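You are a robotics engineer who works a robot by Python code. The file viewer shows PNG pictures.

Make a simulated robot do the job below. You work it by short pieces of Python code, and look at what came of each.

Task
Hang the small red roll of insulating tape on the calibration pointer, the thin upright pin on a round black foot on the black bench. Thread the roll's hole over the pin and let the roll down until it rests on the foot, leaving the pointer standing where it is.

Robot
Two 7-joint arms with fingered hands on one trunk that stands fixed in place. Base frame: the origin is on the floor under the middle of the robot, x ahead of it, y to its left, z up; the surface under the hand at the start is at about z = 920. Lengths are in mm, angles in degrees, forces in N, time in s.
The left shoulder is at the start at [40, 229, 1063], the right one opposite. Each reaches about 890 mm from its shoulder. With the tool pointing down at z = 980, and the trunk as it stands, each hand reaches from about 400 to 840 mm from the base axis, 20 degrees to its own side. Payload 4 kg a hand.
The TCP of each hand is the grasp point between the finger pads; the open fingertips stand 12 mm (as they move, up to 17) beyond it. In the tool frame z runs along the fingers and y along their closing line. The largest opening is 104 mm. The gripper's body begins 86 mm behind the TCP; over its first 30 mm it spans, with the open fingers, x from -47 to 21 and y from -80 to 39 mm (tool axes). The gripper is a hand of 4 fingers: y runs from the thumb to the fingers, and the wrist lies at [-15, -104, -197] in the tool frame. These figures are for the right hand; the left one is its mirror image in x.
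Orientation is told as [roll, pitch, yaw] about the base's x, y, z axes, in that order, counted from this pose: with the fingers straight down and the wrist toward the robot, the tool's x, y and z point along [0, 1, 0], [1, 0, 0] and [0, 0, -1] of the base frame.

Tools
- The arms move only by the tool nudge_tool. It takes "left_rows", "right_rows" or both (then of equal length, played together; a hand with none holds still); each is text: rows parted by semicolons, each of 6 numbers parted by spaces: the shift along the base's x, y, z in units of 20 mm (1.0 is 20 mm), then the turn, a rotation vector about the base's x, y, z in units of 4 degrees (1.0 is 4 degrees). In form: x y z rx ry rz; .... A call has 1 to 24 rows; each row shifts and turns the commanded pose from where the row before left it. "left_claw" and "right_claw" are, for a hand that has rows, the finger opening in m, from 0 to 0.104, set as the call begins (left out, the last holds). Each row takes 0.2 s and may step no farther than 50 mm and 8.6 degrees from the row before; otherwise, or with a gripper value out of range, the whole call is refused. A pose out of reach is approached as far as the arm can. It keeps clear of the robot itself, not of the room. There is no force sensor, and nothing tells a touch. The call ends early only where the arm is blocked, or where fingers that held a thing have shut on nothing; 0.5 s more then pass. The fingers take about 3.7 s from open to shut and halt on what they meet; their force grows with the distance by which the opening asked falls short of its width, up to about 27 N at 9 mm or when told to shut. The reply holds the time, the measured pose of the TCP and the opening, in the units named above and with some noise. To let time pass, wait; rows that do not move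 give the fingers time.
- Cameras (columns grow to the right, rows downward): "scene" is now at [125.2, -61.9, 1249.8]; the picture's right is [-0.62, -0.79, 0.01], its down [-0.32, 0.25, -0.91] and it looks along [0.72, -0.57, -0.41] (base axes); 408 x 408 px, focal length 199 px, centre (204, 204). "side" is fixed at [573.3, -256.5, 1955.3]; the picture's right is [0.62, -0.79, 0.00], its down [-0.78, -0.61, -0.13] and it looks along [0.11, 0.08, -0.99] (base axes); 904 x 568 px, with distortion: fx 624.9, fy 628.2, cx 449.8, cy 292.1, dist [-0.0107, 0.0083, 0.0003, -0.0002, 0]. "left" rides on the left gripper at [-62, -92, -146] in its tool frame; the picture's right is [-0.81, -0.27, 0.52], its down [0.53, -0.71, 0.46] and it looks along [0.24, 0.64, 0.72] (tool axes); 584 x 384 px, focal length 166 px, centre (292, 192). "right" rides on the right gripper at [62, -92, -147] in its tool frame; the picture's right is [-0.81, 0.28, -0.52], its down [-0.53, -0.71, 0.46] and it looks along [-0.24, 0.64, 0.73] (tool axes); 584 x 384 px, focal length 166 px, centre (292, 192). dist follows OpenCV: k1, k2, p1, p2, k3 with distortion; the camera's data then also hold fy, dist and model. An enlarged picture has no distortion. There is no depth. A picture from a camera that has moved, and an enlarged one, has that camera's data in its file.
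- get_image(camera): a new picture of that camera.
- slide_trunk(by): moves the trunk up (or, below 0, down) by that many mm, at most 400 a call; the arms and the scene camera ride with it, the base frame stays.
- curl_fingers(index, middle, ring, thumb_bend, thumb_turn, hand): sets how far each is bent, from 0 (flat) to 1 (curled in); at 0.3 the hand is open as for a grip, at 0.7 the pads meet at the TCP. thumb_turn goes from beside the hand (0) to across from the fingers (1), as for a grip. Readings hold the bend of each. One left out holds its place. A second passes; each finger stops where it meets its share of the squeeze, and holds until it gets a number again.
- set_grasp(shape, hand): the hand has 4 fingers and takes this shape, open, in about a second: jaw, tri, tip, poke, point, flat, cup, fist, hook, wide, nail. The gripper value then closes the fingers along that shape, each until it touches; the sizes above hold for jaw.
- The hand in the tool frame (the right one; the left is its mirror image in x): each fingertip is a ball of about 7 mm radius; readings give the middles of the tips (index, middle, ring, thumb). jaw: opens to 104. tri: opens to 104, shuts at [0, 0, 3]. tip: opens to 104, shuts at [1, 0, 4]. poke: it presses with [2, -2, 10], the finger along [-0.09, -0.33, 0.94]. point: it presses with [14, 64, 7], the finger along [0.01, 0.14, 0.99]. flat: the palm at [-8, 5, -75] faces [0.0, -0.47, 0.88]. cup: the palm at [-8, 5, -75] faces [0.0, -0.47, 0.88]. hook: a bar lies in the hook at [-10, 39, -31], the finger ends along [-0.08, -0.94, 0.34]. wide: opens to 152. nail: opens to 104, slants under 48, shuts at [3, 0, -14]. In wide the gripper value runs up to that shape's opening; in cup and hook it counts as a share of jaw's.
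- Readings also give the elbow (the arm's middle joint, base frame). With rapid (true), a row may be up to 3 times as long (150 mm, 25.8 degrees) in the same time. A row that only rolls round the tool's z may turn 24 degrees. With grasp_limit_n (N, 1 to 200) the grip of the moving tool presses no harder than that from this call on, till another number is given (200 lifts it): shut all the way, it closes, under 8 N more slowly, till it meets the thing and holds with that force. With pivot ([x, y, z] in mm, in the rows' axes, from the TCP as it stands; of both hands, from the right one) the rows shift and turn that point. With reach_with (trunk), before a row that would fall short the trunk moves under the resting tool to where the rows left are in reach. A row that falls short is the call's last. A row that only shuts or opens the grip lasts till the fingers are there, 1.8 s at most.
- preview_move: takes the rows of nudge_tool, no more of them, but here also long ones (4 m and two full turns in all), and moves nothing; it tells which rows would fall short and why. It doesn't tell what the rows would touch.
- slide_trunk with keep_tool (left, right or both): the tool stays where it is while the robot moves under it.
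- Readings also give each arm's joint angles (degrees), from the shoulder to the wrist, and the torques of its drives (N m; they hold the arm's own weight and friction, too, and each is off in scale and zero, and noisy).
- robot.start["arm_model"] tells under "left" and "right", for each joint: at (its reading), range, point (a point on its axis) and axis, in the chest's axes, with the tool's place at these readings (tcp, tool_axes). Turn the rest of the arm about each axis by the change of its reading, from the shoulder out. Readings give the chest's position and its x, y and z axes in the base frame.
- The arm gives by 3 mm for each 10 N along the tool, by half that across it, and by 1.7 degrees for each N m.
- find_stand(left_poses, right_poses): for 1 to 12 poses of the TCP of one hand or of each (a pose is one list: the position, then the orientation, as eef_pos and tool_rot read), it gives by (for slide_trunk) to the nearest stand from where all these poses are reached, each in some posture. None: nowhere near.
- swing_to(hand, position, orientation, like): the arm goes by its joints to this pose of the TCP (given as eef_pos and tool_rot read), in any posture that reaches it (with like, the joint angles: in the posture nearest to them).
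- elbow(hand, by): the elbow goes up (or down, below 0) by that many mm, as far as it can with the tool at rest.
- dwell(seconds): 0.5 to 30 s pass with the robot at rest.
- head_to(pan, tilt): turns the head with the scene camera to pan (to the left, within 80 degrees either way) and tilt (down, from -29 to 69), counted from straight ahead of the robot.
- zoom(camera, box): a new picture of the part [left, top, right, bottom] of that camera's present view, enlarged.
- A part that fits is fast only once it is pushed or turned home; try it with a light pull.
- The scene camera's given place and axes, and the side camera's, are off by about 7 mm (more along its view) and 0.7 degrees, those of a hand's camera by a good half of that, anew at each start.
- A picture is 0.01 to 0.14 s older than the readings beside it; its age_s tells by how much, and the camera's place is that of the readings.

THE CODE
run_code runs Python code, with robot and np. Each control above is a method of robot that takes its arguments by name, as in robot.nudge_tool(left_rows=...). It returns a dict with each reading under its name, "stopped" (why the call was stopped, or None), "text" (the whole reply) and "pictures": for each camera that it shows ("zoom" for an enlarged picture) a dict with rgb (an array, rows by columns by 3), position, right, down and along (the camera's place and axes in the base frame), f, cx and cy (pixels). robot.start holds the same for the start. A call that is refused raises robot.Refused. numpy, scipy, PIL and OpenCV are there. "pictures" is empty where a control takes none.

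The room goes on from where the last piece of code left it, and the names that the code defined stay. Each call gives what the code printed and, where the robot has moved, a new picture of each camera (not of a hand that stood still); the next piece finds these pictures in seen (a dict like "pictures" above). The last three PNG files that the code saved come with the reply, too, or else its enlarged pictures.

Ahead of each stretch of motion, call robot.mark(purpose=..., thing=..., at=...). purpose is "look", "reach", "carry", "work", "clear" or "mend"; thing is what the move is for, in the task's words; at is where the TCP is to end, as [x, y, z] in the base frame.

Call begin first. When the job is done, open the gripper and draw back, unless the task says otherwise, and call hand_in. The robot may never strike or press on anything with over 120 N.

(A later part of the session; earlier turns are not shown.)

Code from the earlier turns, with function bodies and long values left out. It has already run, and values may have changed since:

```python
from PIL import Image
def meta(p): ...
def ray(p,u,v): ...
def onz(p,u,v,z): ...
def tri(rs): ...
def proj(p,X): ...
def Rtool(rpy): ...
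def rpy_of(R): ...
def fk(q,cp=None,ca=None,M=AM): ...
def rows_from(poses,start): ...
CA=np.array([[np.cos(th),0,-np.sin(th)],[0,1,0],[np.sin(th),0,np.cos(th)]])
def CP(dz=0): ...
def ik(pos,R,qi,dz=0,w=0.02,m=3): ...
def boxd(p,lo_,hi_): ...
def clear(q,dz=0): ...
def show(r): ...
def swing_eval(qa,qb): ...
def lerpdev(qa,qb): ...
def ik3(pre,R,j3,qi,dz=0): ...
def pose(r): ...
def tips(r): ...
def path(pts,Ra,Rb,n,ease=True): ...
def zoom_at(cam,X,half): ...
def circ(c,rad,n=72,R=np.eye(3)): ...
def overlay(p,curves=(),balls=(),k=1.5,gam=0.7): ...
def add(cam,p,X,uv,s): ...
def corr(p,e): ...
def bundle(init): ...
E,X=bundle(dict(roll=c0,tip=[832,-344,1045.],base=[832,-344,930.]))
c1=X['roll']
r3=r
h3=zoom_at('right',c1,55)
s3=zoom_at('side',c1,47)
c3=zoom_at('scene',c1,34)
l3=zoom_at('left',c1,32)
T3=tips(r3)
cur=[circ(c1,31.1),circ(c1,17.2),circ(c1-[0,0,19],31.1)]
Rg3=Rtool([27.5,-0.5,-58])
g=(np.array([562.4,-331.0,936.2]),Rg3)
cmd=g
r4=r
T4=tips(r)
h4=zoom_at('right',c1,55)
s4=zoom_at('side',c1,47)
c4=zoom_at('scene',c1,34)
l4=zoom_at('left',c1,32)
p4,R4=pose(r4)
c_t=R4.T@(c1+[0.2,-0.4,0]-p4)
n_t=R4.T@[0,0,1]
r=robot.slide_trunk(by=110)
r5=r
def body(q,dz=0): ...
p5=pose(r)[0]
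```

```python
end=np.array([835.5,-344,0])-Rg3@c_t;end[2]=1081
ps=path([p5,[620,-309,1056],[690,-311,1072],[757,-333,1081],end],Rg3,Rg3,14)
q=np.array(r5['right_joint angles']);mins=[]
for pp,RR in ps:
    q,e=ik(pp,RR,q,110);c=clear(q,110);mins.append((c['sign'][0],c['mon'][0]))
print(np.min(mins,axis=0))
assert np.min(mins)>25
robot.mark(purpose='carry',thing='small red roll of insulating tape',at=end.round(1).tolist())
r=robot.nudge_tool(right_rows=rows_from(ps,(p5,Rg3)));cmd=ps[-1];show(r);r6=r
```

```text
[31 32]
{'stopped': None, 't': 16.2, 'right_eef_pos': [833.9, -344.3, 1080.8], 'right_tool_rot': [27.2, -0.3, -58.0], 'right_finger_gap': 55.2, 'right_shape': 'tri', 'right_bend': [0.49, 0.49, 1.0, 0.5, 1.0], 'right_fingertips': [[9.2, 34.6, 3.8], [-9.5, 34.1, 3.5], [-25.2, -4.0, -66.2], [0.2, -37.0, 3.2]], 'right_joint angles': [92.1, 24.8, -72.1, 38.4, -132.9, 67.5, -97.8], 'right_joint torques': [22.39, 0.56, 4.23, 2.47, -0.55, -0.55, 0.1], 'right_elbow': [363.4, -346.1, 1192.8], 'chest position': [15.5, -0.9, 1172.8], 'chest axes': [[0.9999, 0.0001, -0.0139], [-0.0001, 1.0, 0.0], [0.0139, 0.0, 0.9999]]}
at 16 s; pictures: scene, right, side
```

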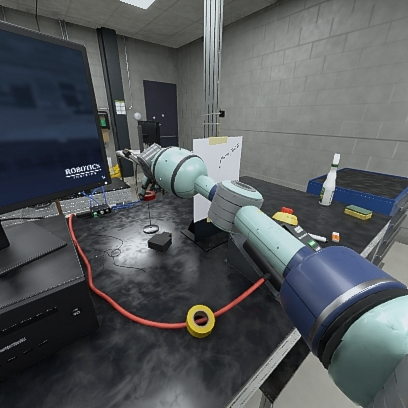

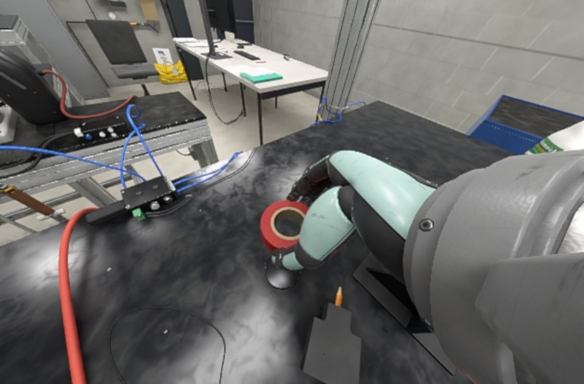

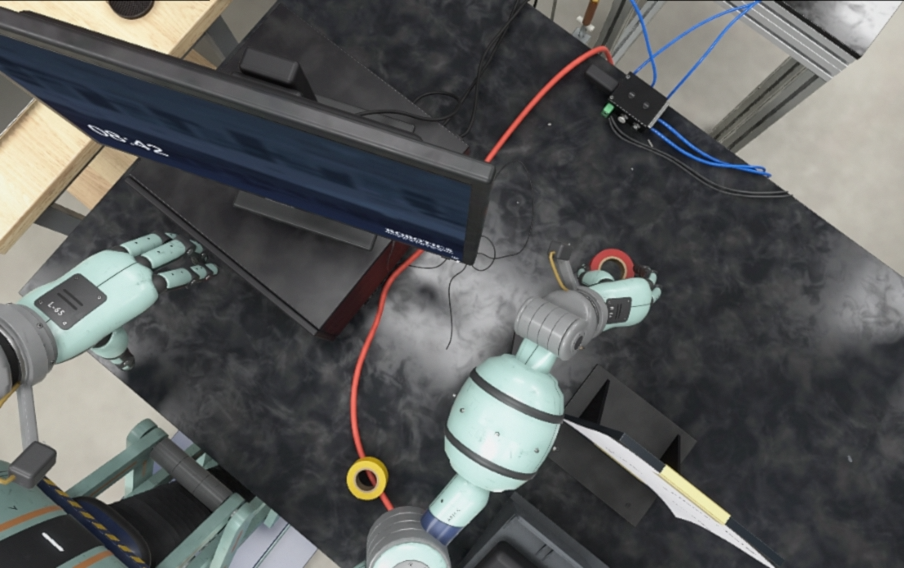

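```python
def look(r,X0=None):
    p,R=pose(r);c=p+R@c_t;n=R@n_t;T=tips(r);X0=c if X0 is None else np.array(X0)
    Z=dict(right=zoom_at('right',X0,70),side=zoom_at('side',X0,50),scene=zoom_at('scene',X0,34),left=zoom_at('left',X0,34))
    cur=[circ(c,31.1,36),circ(c,17.2,24),circ(c-19*n,17.2,24),np.linspace(X['base'],X['tip'],8)]
    Image.fromarray(overlay(corr(Z['right'],E['right']),cur,[],2)).save('a.png');Image.fromarray(overlay(corr(Z['side'],E['side']),cur,[],1.3)).save('b.png')
    Image.fromarray(np.hstack([overlay(corr(Z['scene'],E['scene']),cur,[],1.6)[:614],overlay(corr(Z['left'],E['left']),cur,[],1.6)[:614]])).save('c.png')
    print('roll top',c,'axis',n);return Z
Z6=look(r6)
```

```text
roll top [ 836.79 -343.78 1082.87] axis [ 0.01 -0.    1.  ]
at 16 s; pictures: a.png, b.png, c.png
```

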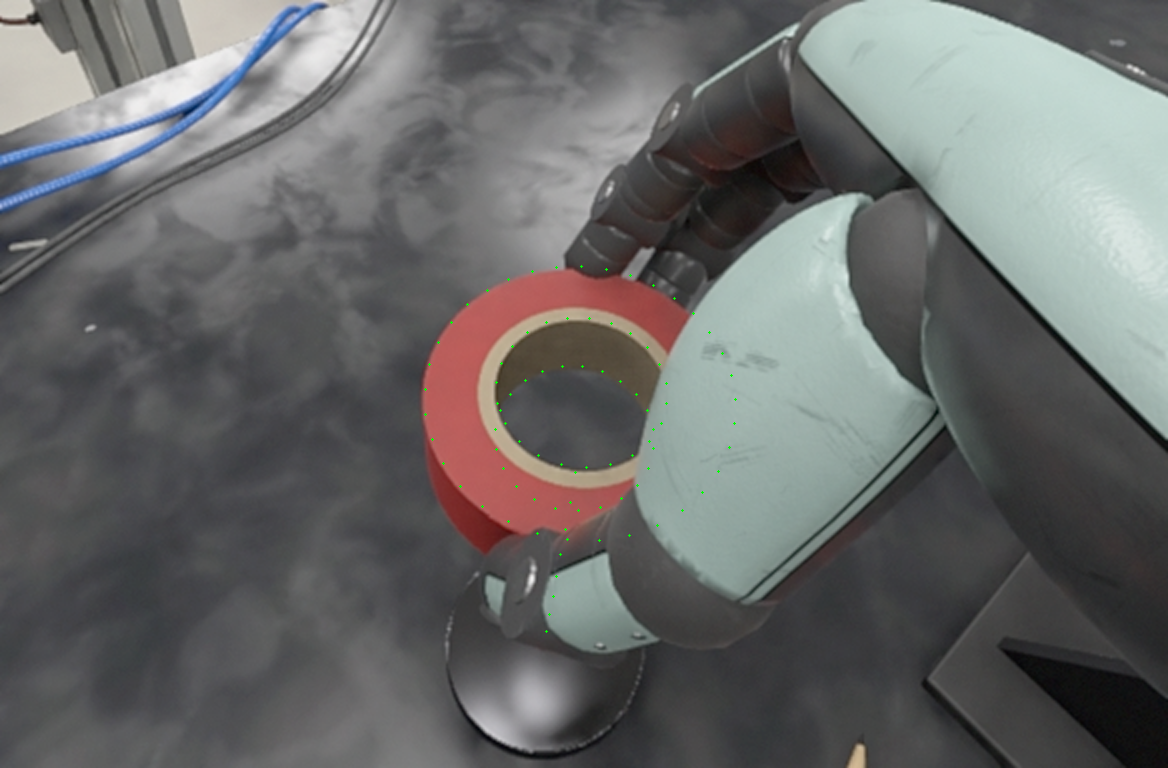

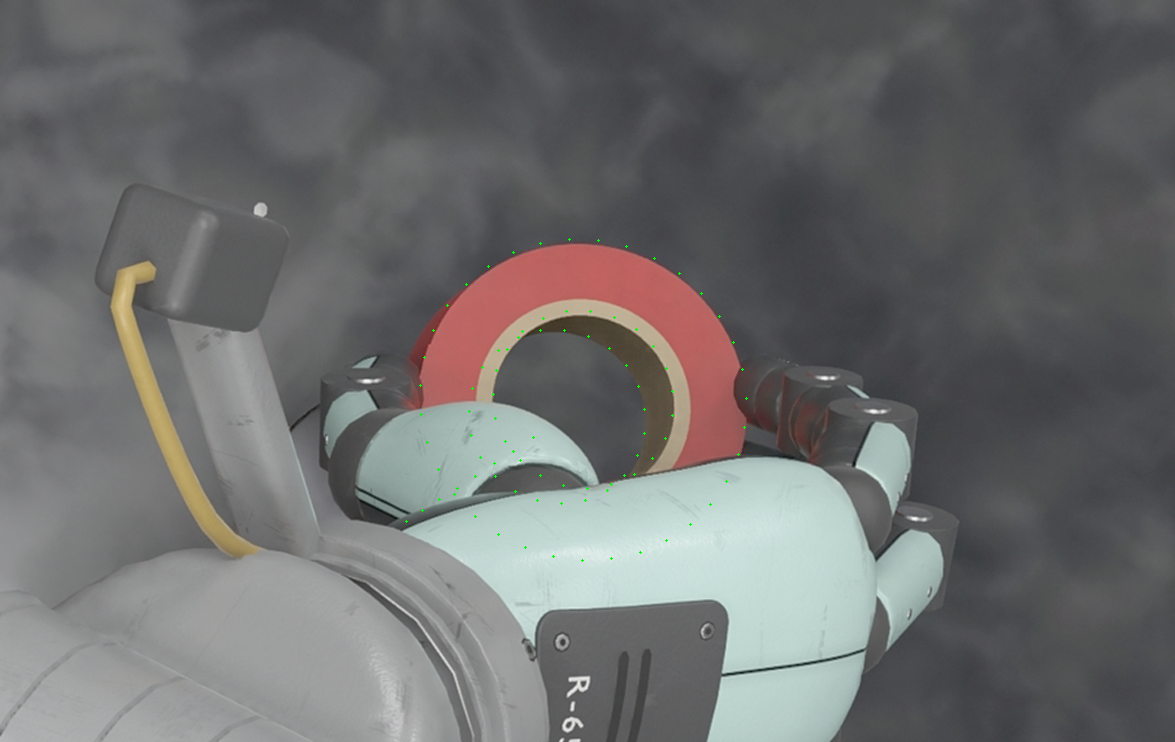

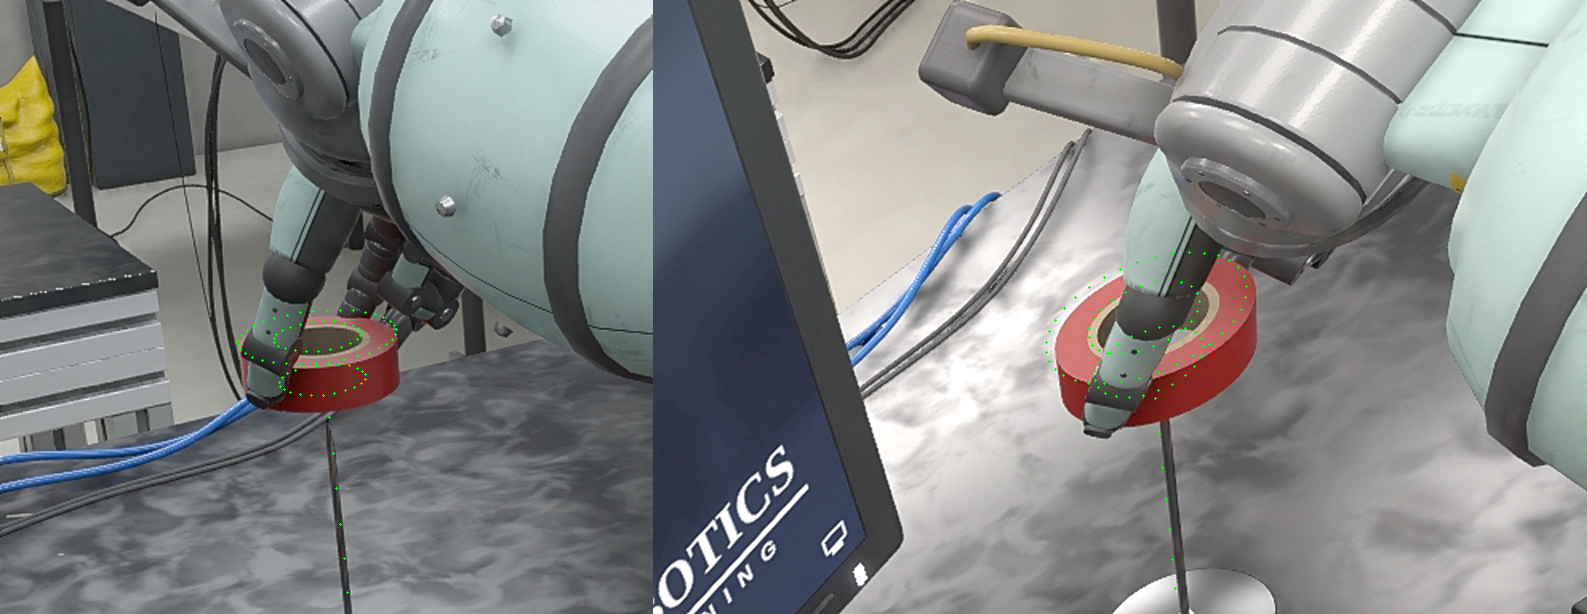

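```python
tgt=np.array([832.3,-344.6,958])
ps=path([cmd[0],tgt],Rg3,Rg3,11)
robot.mark(purpose='carry',thing='small red roll of insulating tape',at=tgt.tolist())
r=robot.nudge_tool(right_rows=rows_from(ps,cmd));cmd=ps[-1];show(r);r7=r
```

```text
{'stopped': None, 't': 19.2, 'right_eef_pos': [833.2, -343.8, 959.0], 'right_tool_rot': [27.3, -0.3, -58.0], 'right_finger_gap': 55.2, 'right_shape': 'tri', 'right_bend': [0.48, 0.49, 1.0, 0.5, 1.0], 'right_fingertips': [[9.2, 34.6, 3.8], [-9.5, 34.1, 3.5], [-24.6, -3.6, -64.8], [0.2, -37.0, 3.2]], 'right_joint angles': [81.7, 26.3, -75.3, 41.1, -136.2, 58.3, -89.8], 'right_joint torques': [22.84, 0.94, 4.78, 1.52, -0.52, -0.55, 0.09], 'right_elbow': [361.7, -355.2, 1133.7], 'chest position': [15.5, -1.0, 1172.8], 'chest axes': [[0.9999, 0.0, -0.0139], [0.0, 1.0, 0.0001], [0.0139, -0.0001, 0.9999]]}
at 19 s; pictures: scene, right, side
```

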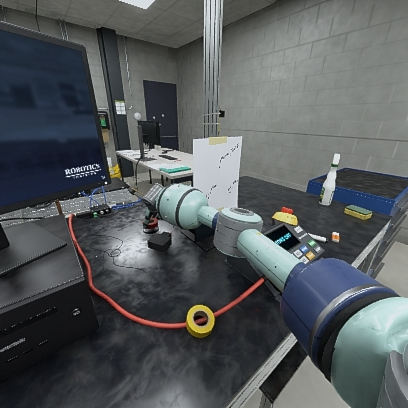

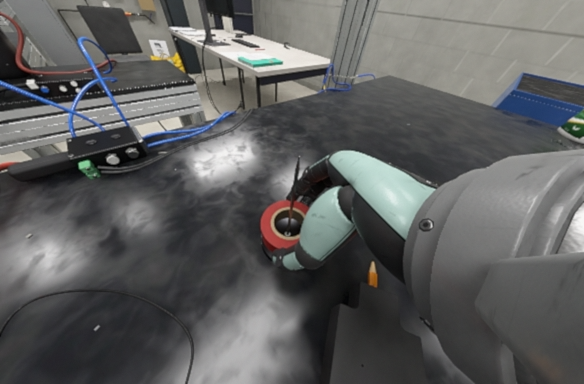

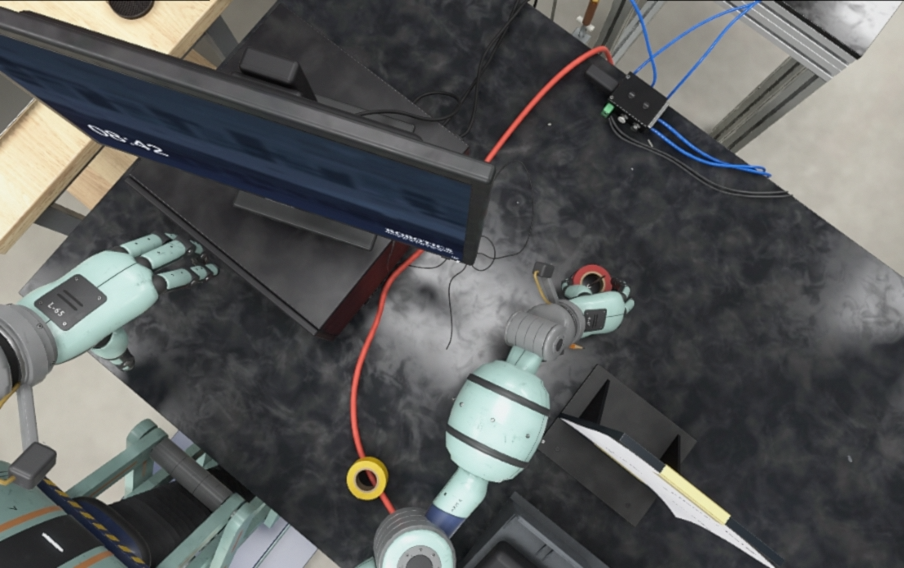

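```python
Z7=look(r7)
p,R=pose(r7);c=p+R@c_t;b=X['base']
cur=[circ(c,31.1,36),circ(c-[0,0,19],31.1,36),circ([b[0],b[1],927.5],32,60),circ([b[0],b[1],919.3],32,60)]
Image.fromarray(overlay(corr(Z7['right'],E['right']),cur,[],2)).save('a.png')
Image.fromarray(np.hstack([overlay(corr(Z7['scene'],E['scene']),[],[],2)[:768],overlay(corr(Z7['left'],E['left']),[],[],2)[:768,200:968]])).save('c.png')
print(Z7['scene']['f'],proj(corr(Z7['scene'],E['scene']),[[807,-332,z] for z in (919.3,927.5,941,960)])*2)
```

```text
roll top [ 836.08 -343.28  961.07] axis [ 0.01 -0.    1.  ]
1196.4 [[414.63 576.5 ]
 [412.34 555.9 ]
 [408.53 521.62]
 [403.09 472.59]]
at 19 s; pictures: b.png, a.png, c.png
```

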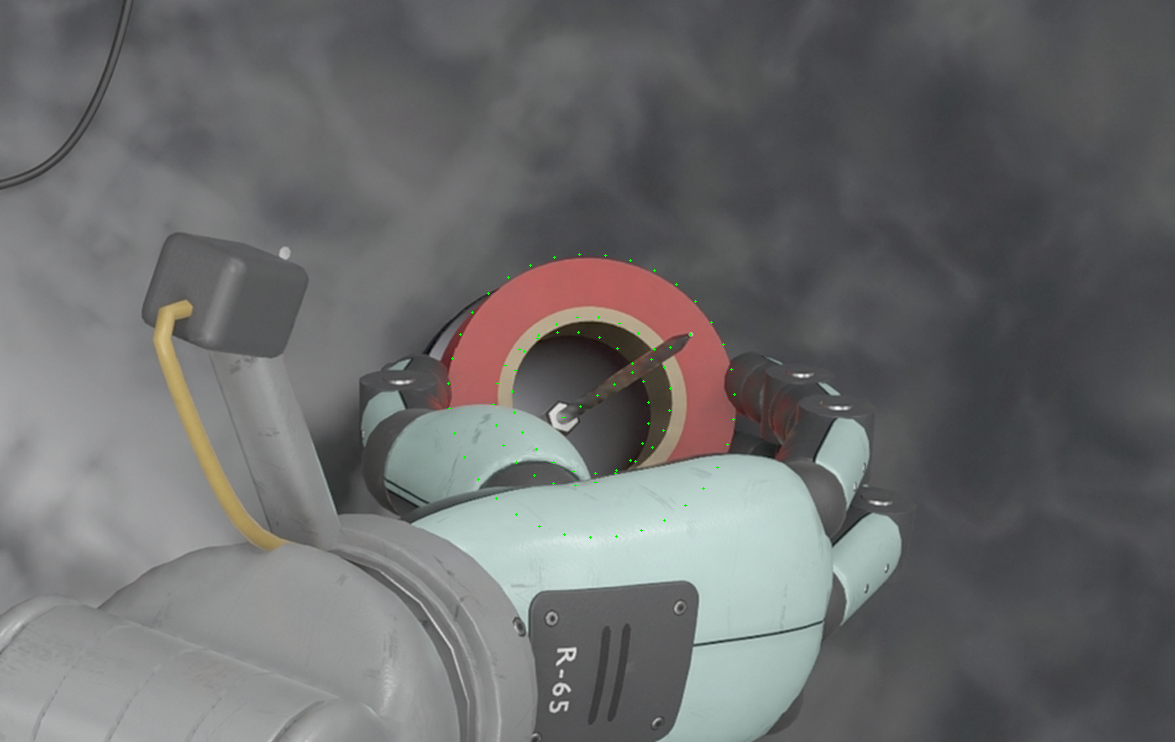

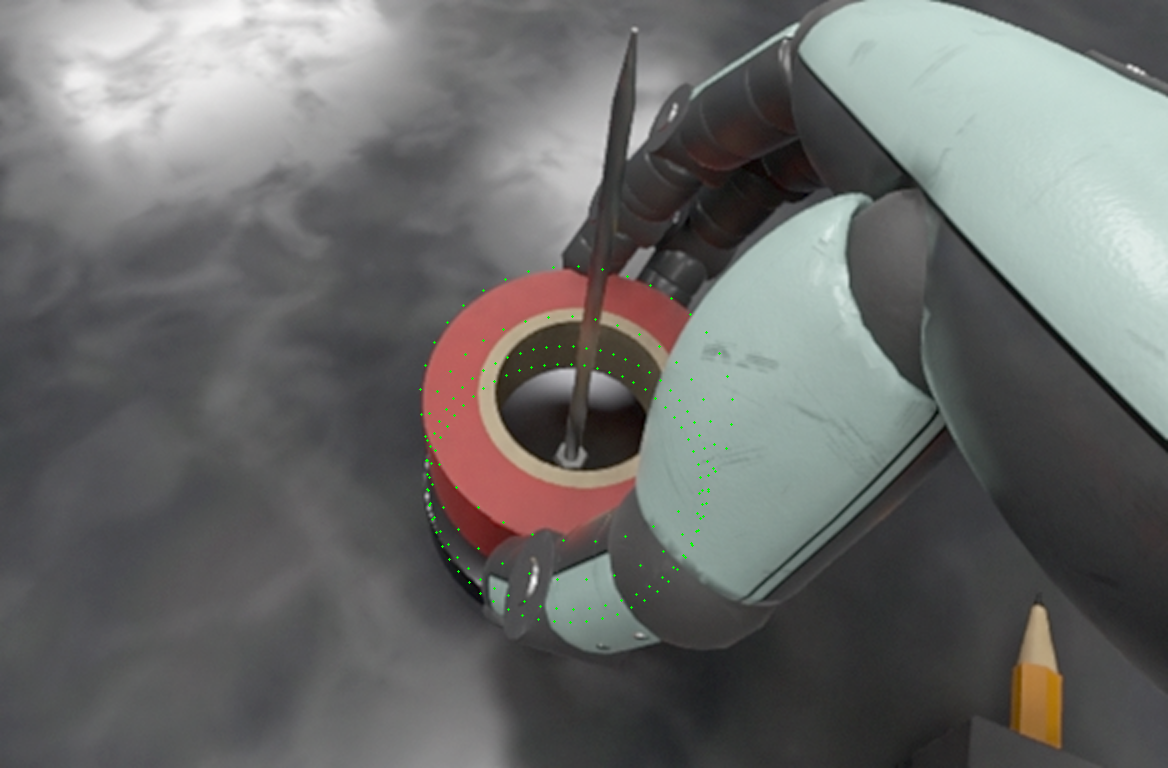

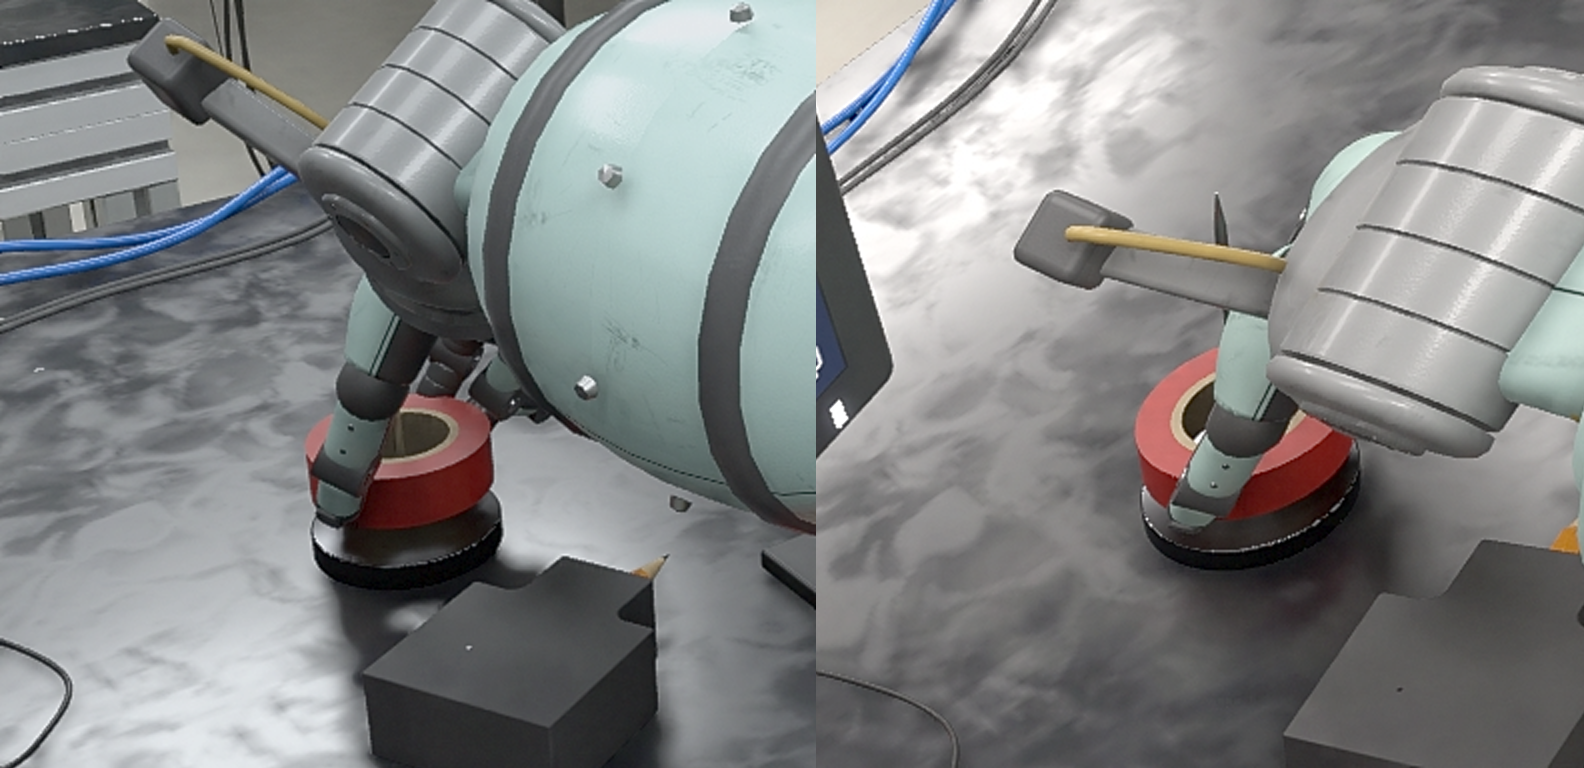

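```python
tgt=np.array([832.3,-344.6,943.4])
ps=[(np.array([832.3,-344.6,z]),Rg3) for z in (952.5,947.5,944.8,943.4)]
robot.mark(purpose='carry',thing='small red roll of insulating tape',at=tgt.tolist())
r=robot.nudge_tool(right_rows=rows_from(ps,cmd));cmd=ps[-1];show(r);r8=r
zs=zoom_at('scene',[835,-344,945],34);zl=zoom_at('left',[835,-344,945],34)
Image.fromarray(np.hstack([overlay(zs,[],[],2)[:768],overlay(zl,[],[],2)[:768,200:968]])).save('c.png')
```

```text
{'stopped': None, 't': 20.5, 'right_eef_pos': [833.3, -342.8, 945.4], 'right_tool_rot': [27.2, -0.3, -58.0], 'right_finger_gap': 55.2, 'right_shape': 'tri', 'right_bend': [0.49, 0.49, 1.0, 0.49, 0.99], 'right_fingertips': [[9.2, 34.6, 3.8], [-9.5, 34.1, 3.5], [-24.6, -3.6, -64.8], [0.9, -36.2, 2.6]], 'right_joint angles': [80.7, 26.0, -75.6, 40.5, -136.6, 57.0, -89.1], 'right_joint torques': [21.02, 1.89, 4.42, 1.62, -0.25, -0.16, -0.02], 'right_elbow': [358.6, -351.6, 1129.8], 'chest position': [15.0, -0.8, 1172.9], 'chest axes': [[0.9999, 0.0, -0.0135], [0.0, 1.0, -0.0001], [0.0135, 0.0001, 0.9999]]}
at 20 s; pictures: scene, right, side, c.png
```

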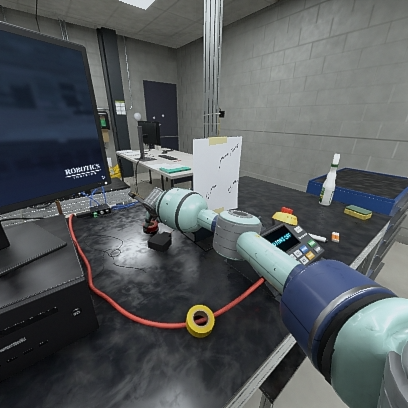

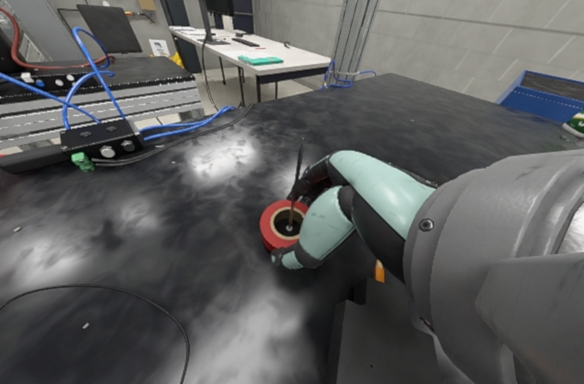

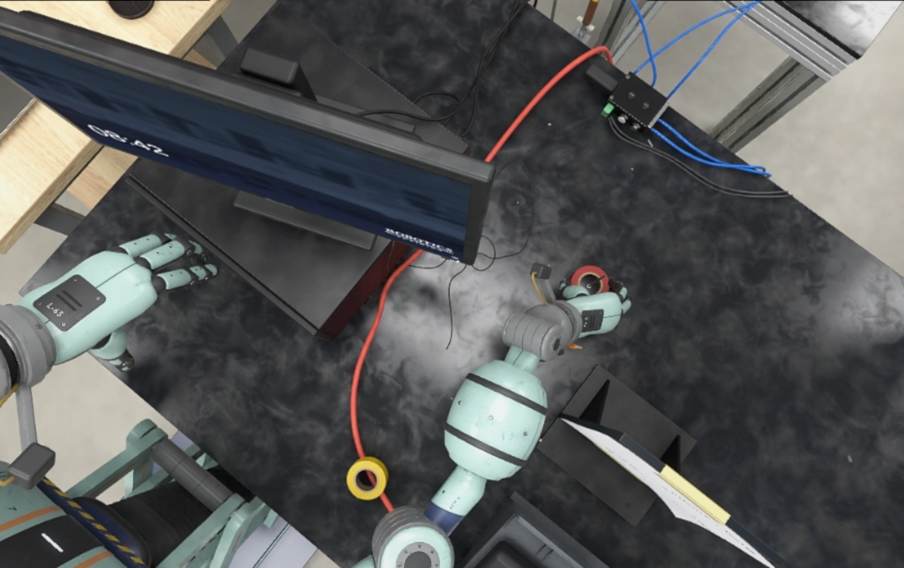

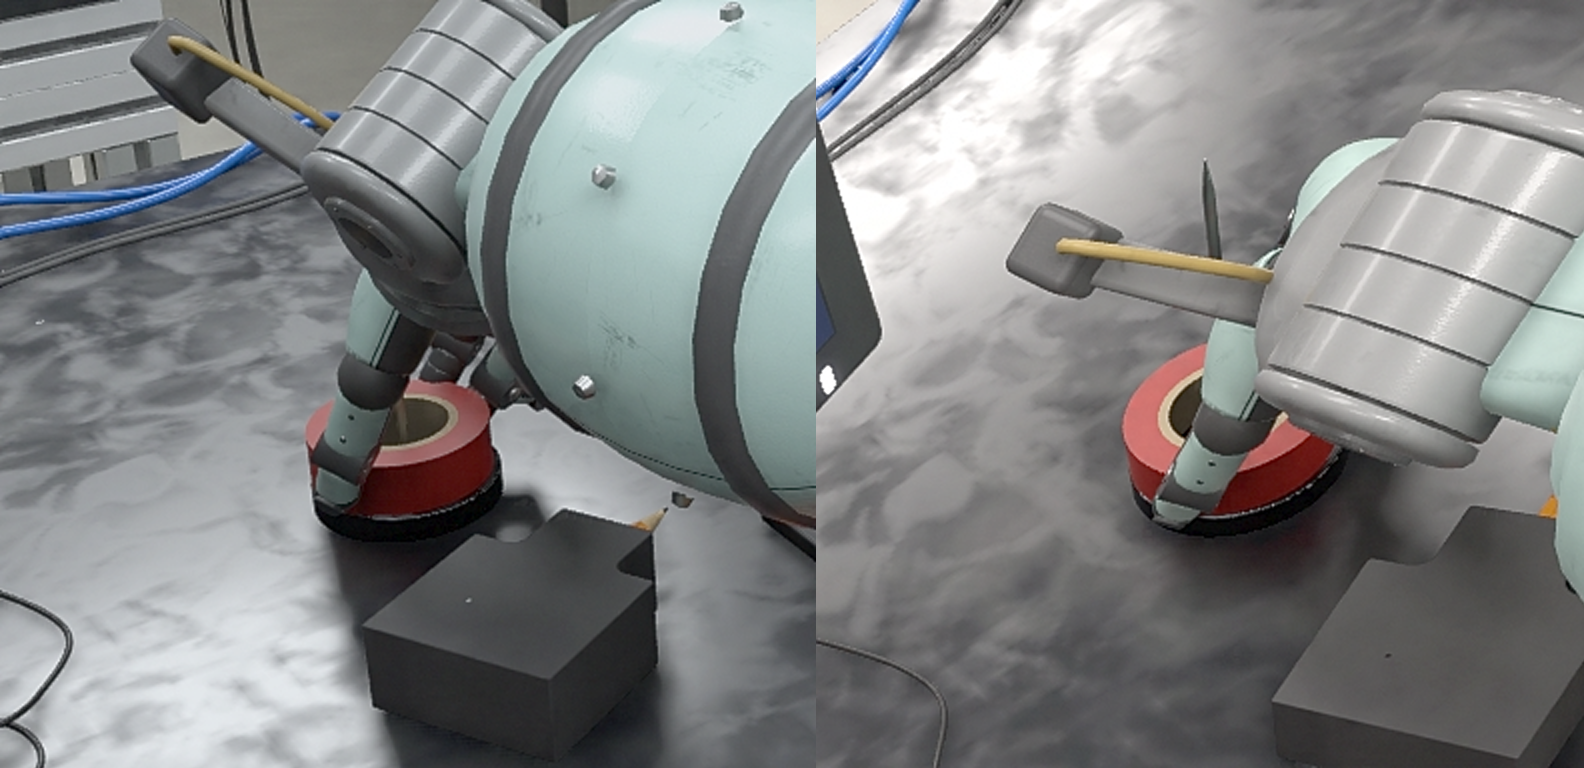

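```python
ps=path([cmd[0],[806,-350,980],[755,-334,1025],[680,-310,1055]],Rg3,Rg3,10)
q=np.array(r8['right_joint angles']);mins=[]
for pp,RR in ps:
    q,e=ik(pp,RR,q,110);c=clear(q,110)
    F=pp+np.array([[9,49,4],[12,55,-30],[0,-50,3]])@RR.T
    mins.append((c['sign'][0],c['mon'][0],c['phone'][0],c['box'][0],np.linalg.norm(F[:,:2]-[835.5,-344],axis=1).min()-10))
print(np.min(mins,axis=0));assert np.min(mins)>22
robot.mark(purpose='clear',thing='small red roll of insulating tape',at=[680,-310,1055])
r=robot.nudge_tool(right_rows='0 0 0 0 0 0; 0 0 0 0 0 0',right_claw=0.084);print(r['right_finger_gap'],r['t'])
assert r['right_finger_gap']>72
r=robot.nudge_tool(right_rows=rows_from(ps,cmd));cmd=ps[-1];show(r)
```

```text
[28.   33.   56.   38.   31.05]
84.5 22.0
{'stopped': None, 't': 24.6, 'right_eef_pos': [679.9, -310.3, 1057.3], 'right_tool_rot': [27.5, -0.4, -58.2], 'right_finger_gap': 84.5, 'right_shape': 'tri', 'right_bend': [0.38, 0.38, 0.95, 0.37, 0.98], 'right_fingertips': [[9.3, 49.7, 3.9], [-8.9, 48.9, 4.1], [-25.1, -6.4, -56.7], [-0.1, -50.0, 2.7]], 'right_joint angles': [84.1, 49.9, -71.8, 96.7, -135.6, 87.6, -71.3], 'right_joint torques': [17.64, 1.26, 8.09, 0.44, -0.57, -0.32, -0.01], 'right_elbow': [283.9, -476.3, 1156.3], 'chest position': [15.9, 0.2, 1172.8], 'chest axes': [[0.9999, 0.0, -0.0137], [0.0, 1.0, 0.0], [0.0137, 0.0, 0.9999]]}
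at 25 s; pictures: scene, right, side
```

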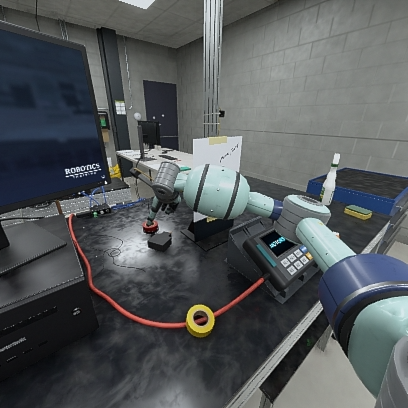

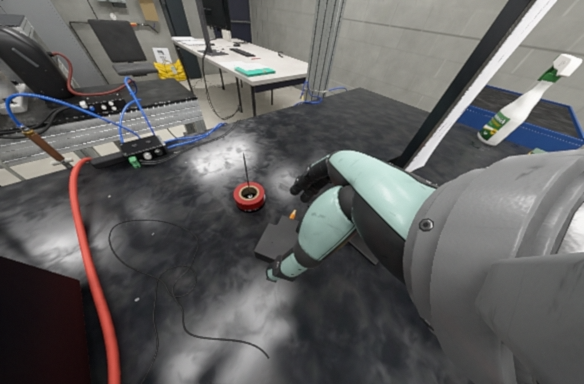

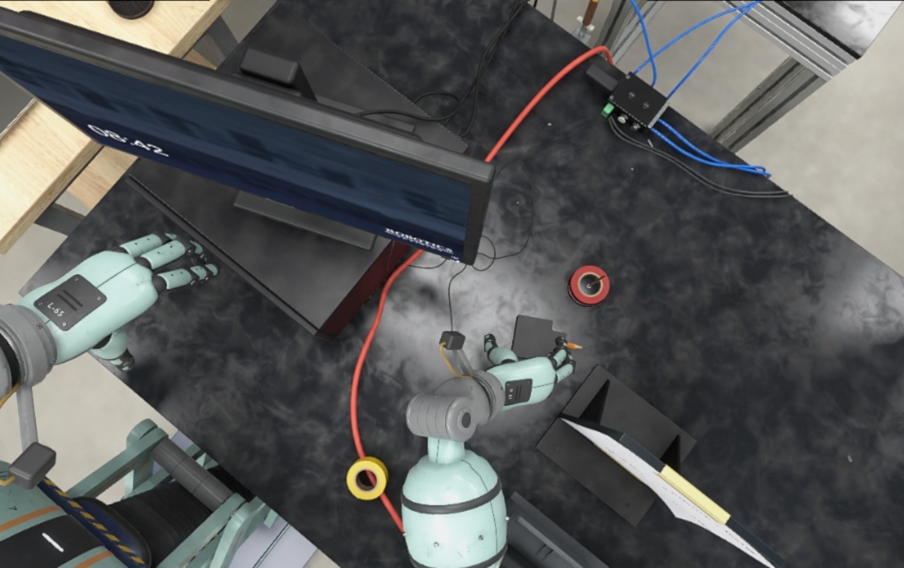

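```python
b=X['base'];cur=[circ([b[0],b[1],927.5+19],31.1,36),circ([b[0],b[1],919.3],32,36),np.linspace(X['base'],X['tip'],8)]
zr=zoom_at('right',[835,-344,985],50);zd=robot.zoom(camera='side',box=[545,240,640,330])['pictures']['zoom'];zs=zoom_at('scene',[835,-344,975],34);zl=zoom_at('left',[835,-344,975],34)
Image.fromarray(overlay(corr(zr,E['right']),cur,[],2)).save('a.png');Image.fromarray(zd['rgb']).save('b.png')
Image.fromarray(np.hstack([overlay(zs,[],[],2)[:768],overlay(zl,[],[],2)[:768,200:968]])).save('c.png')
```

```text
at 25 s; pictures: a.png, b.png, c.png
```

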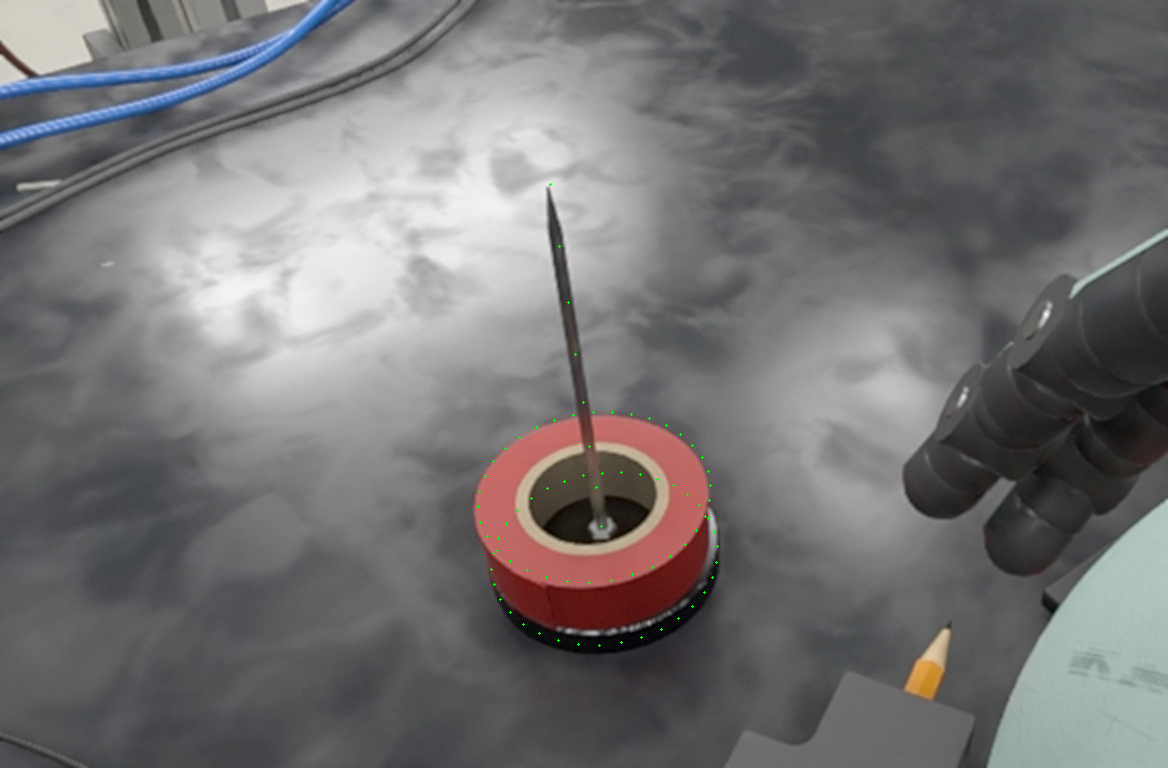

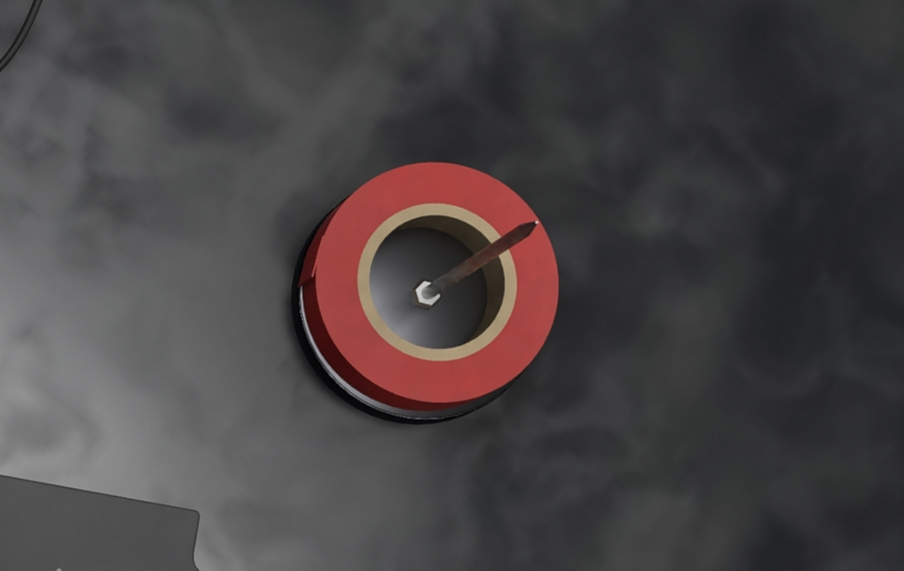

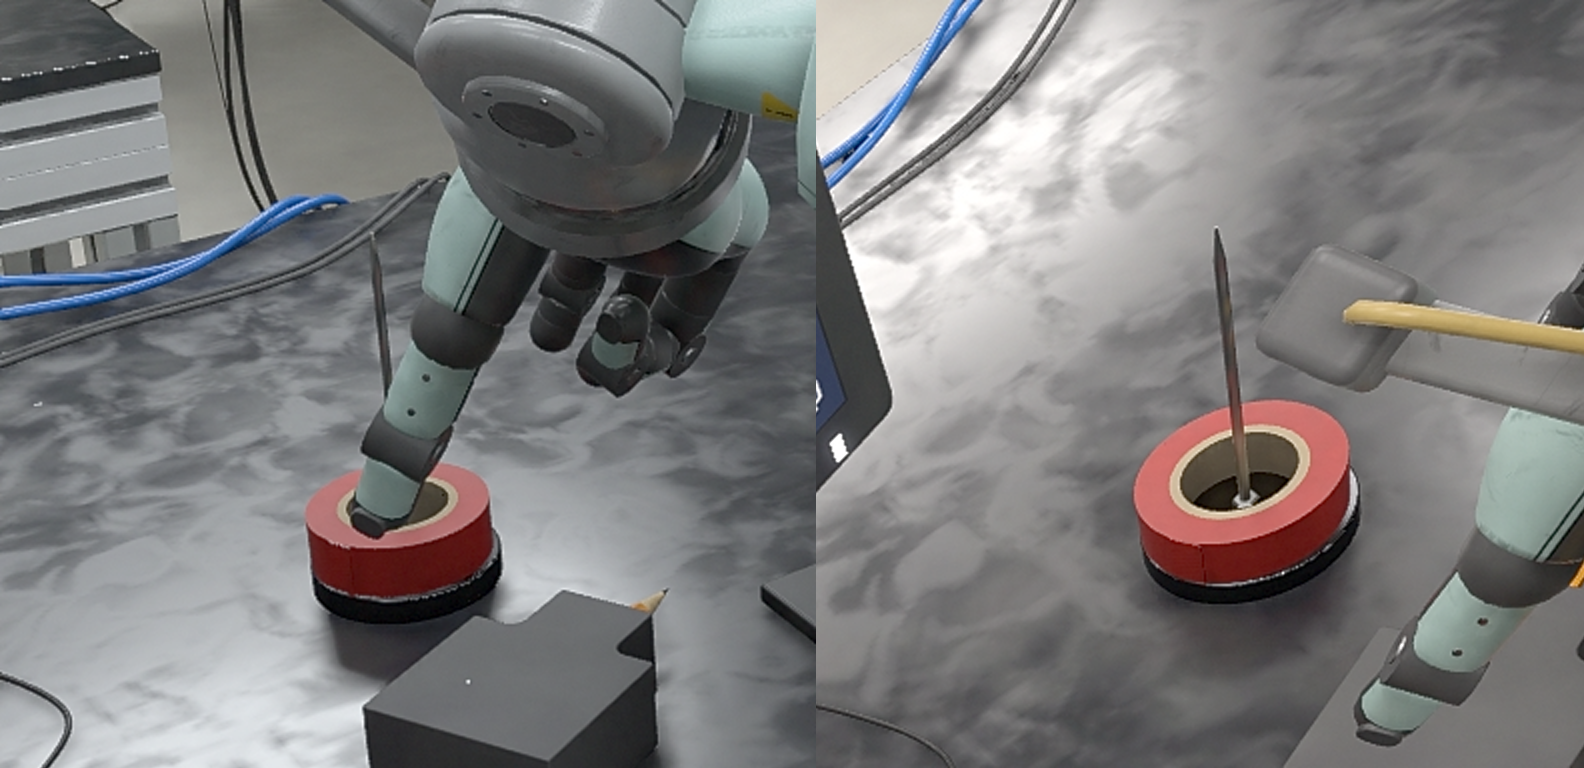

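Request:
hand_in()

```text
Handed in.
```

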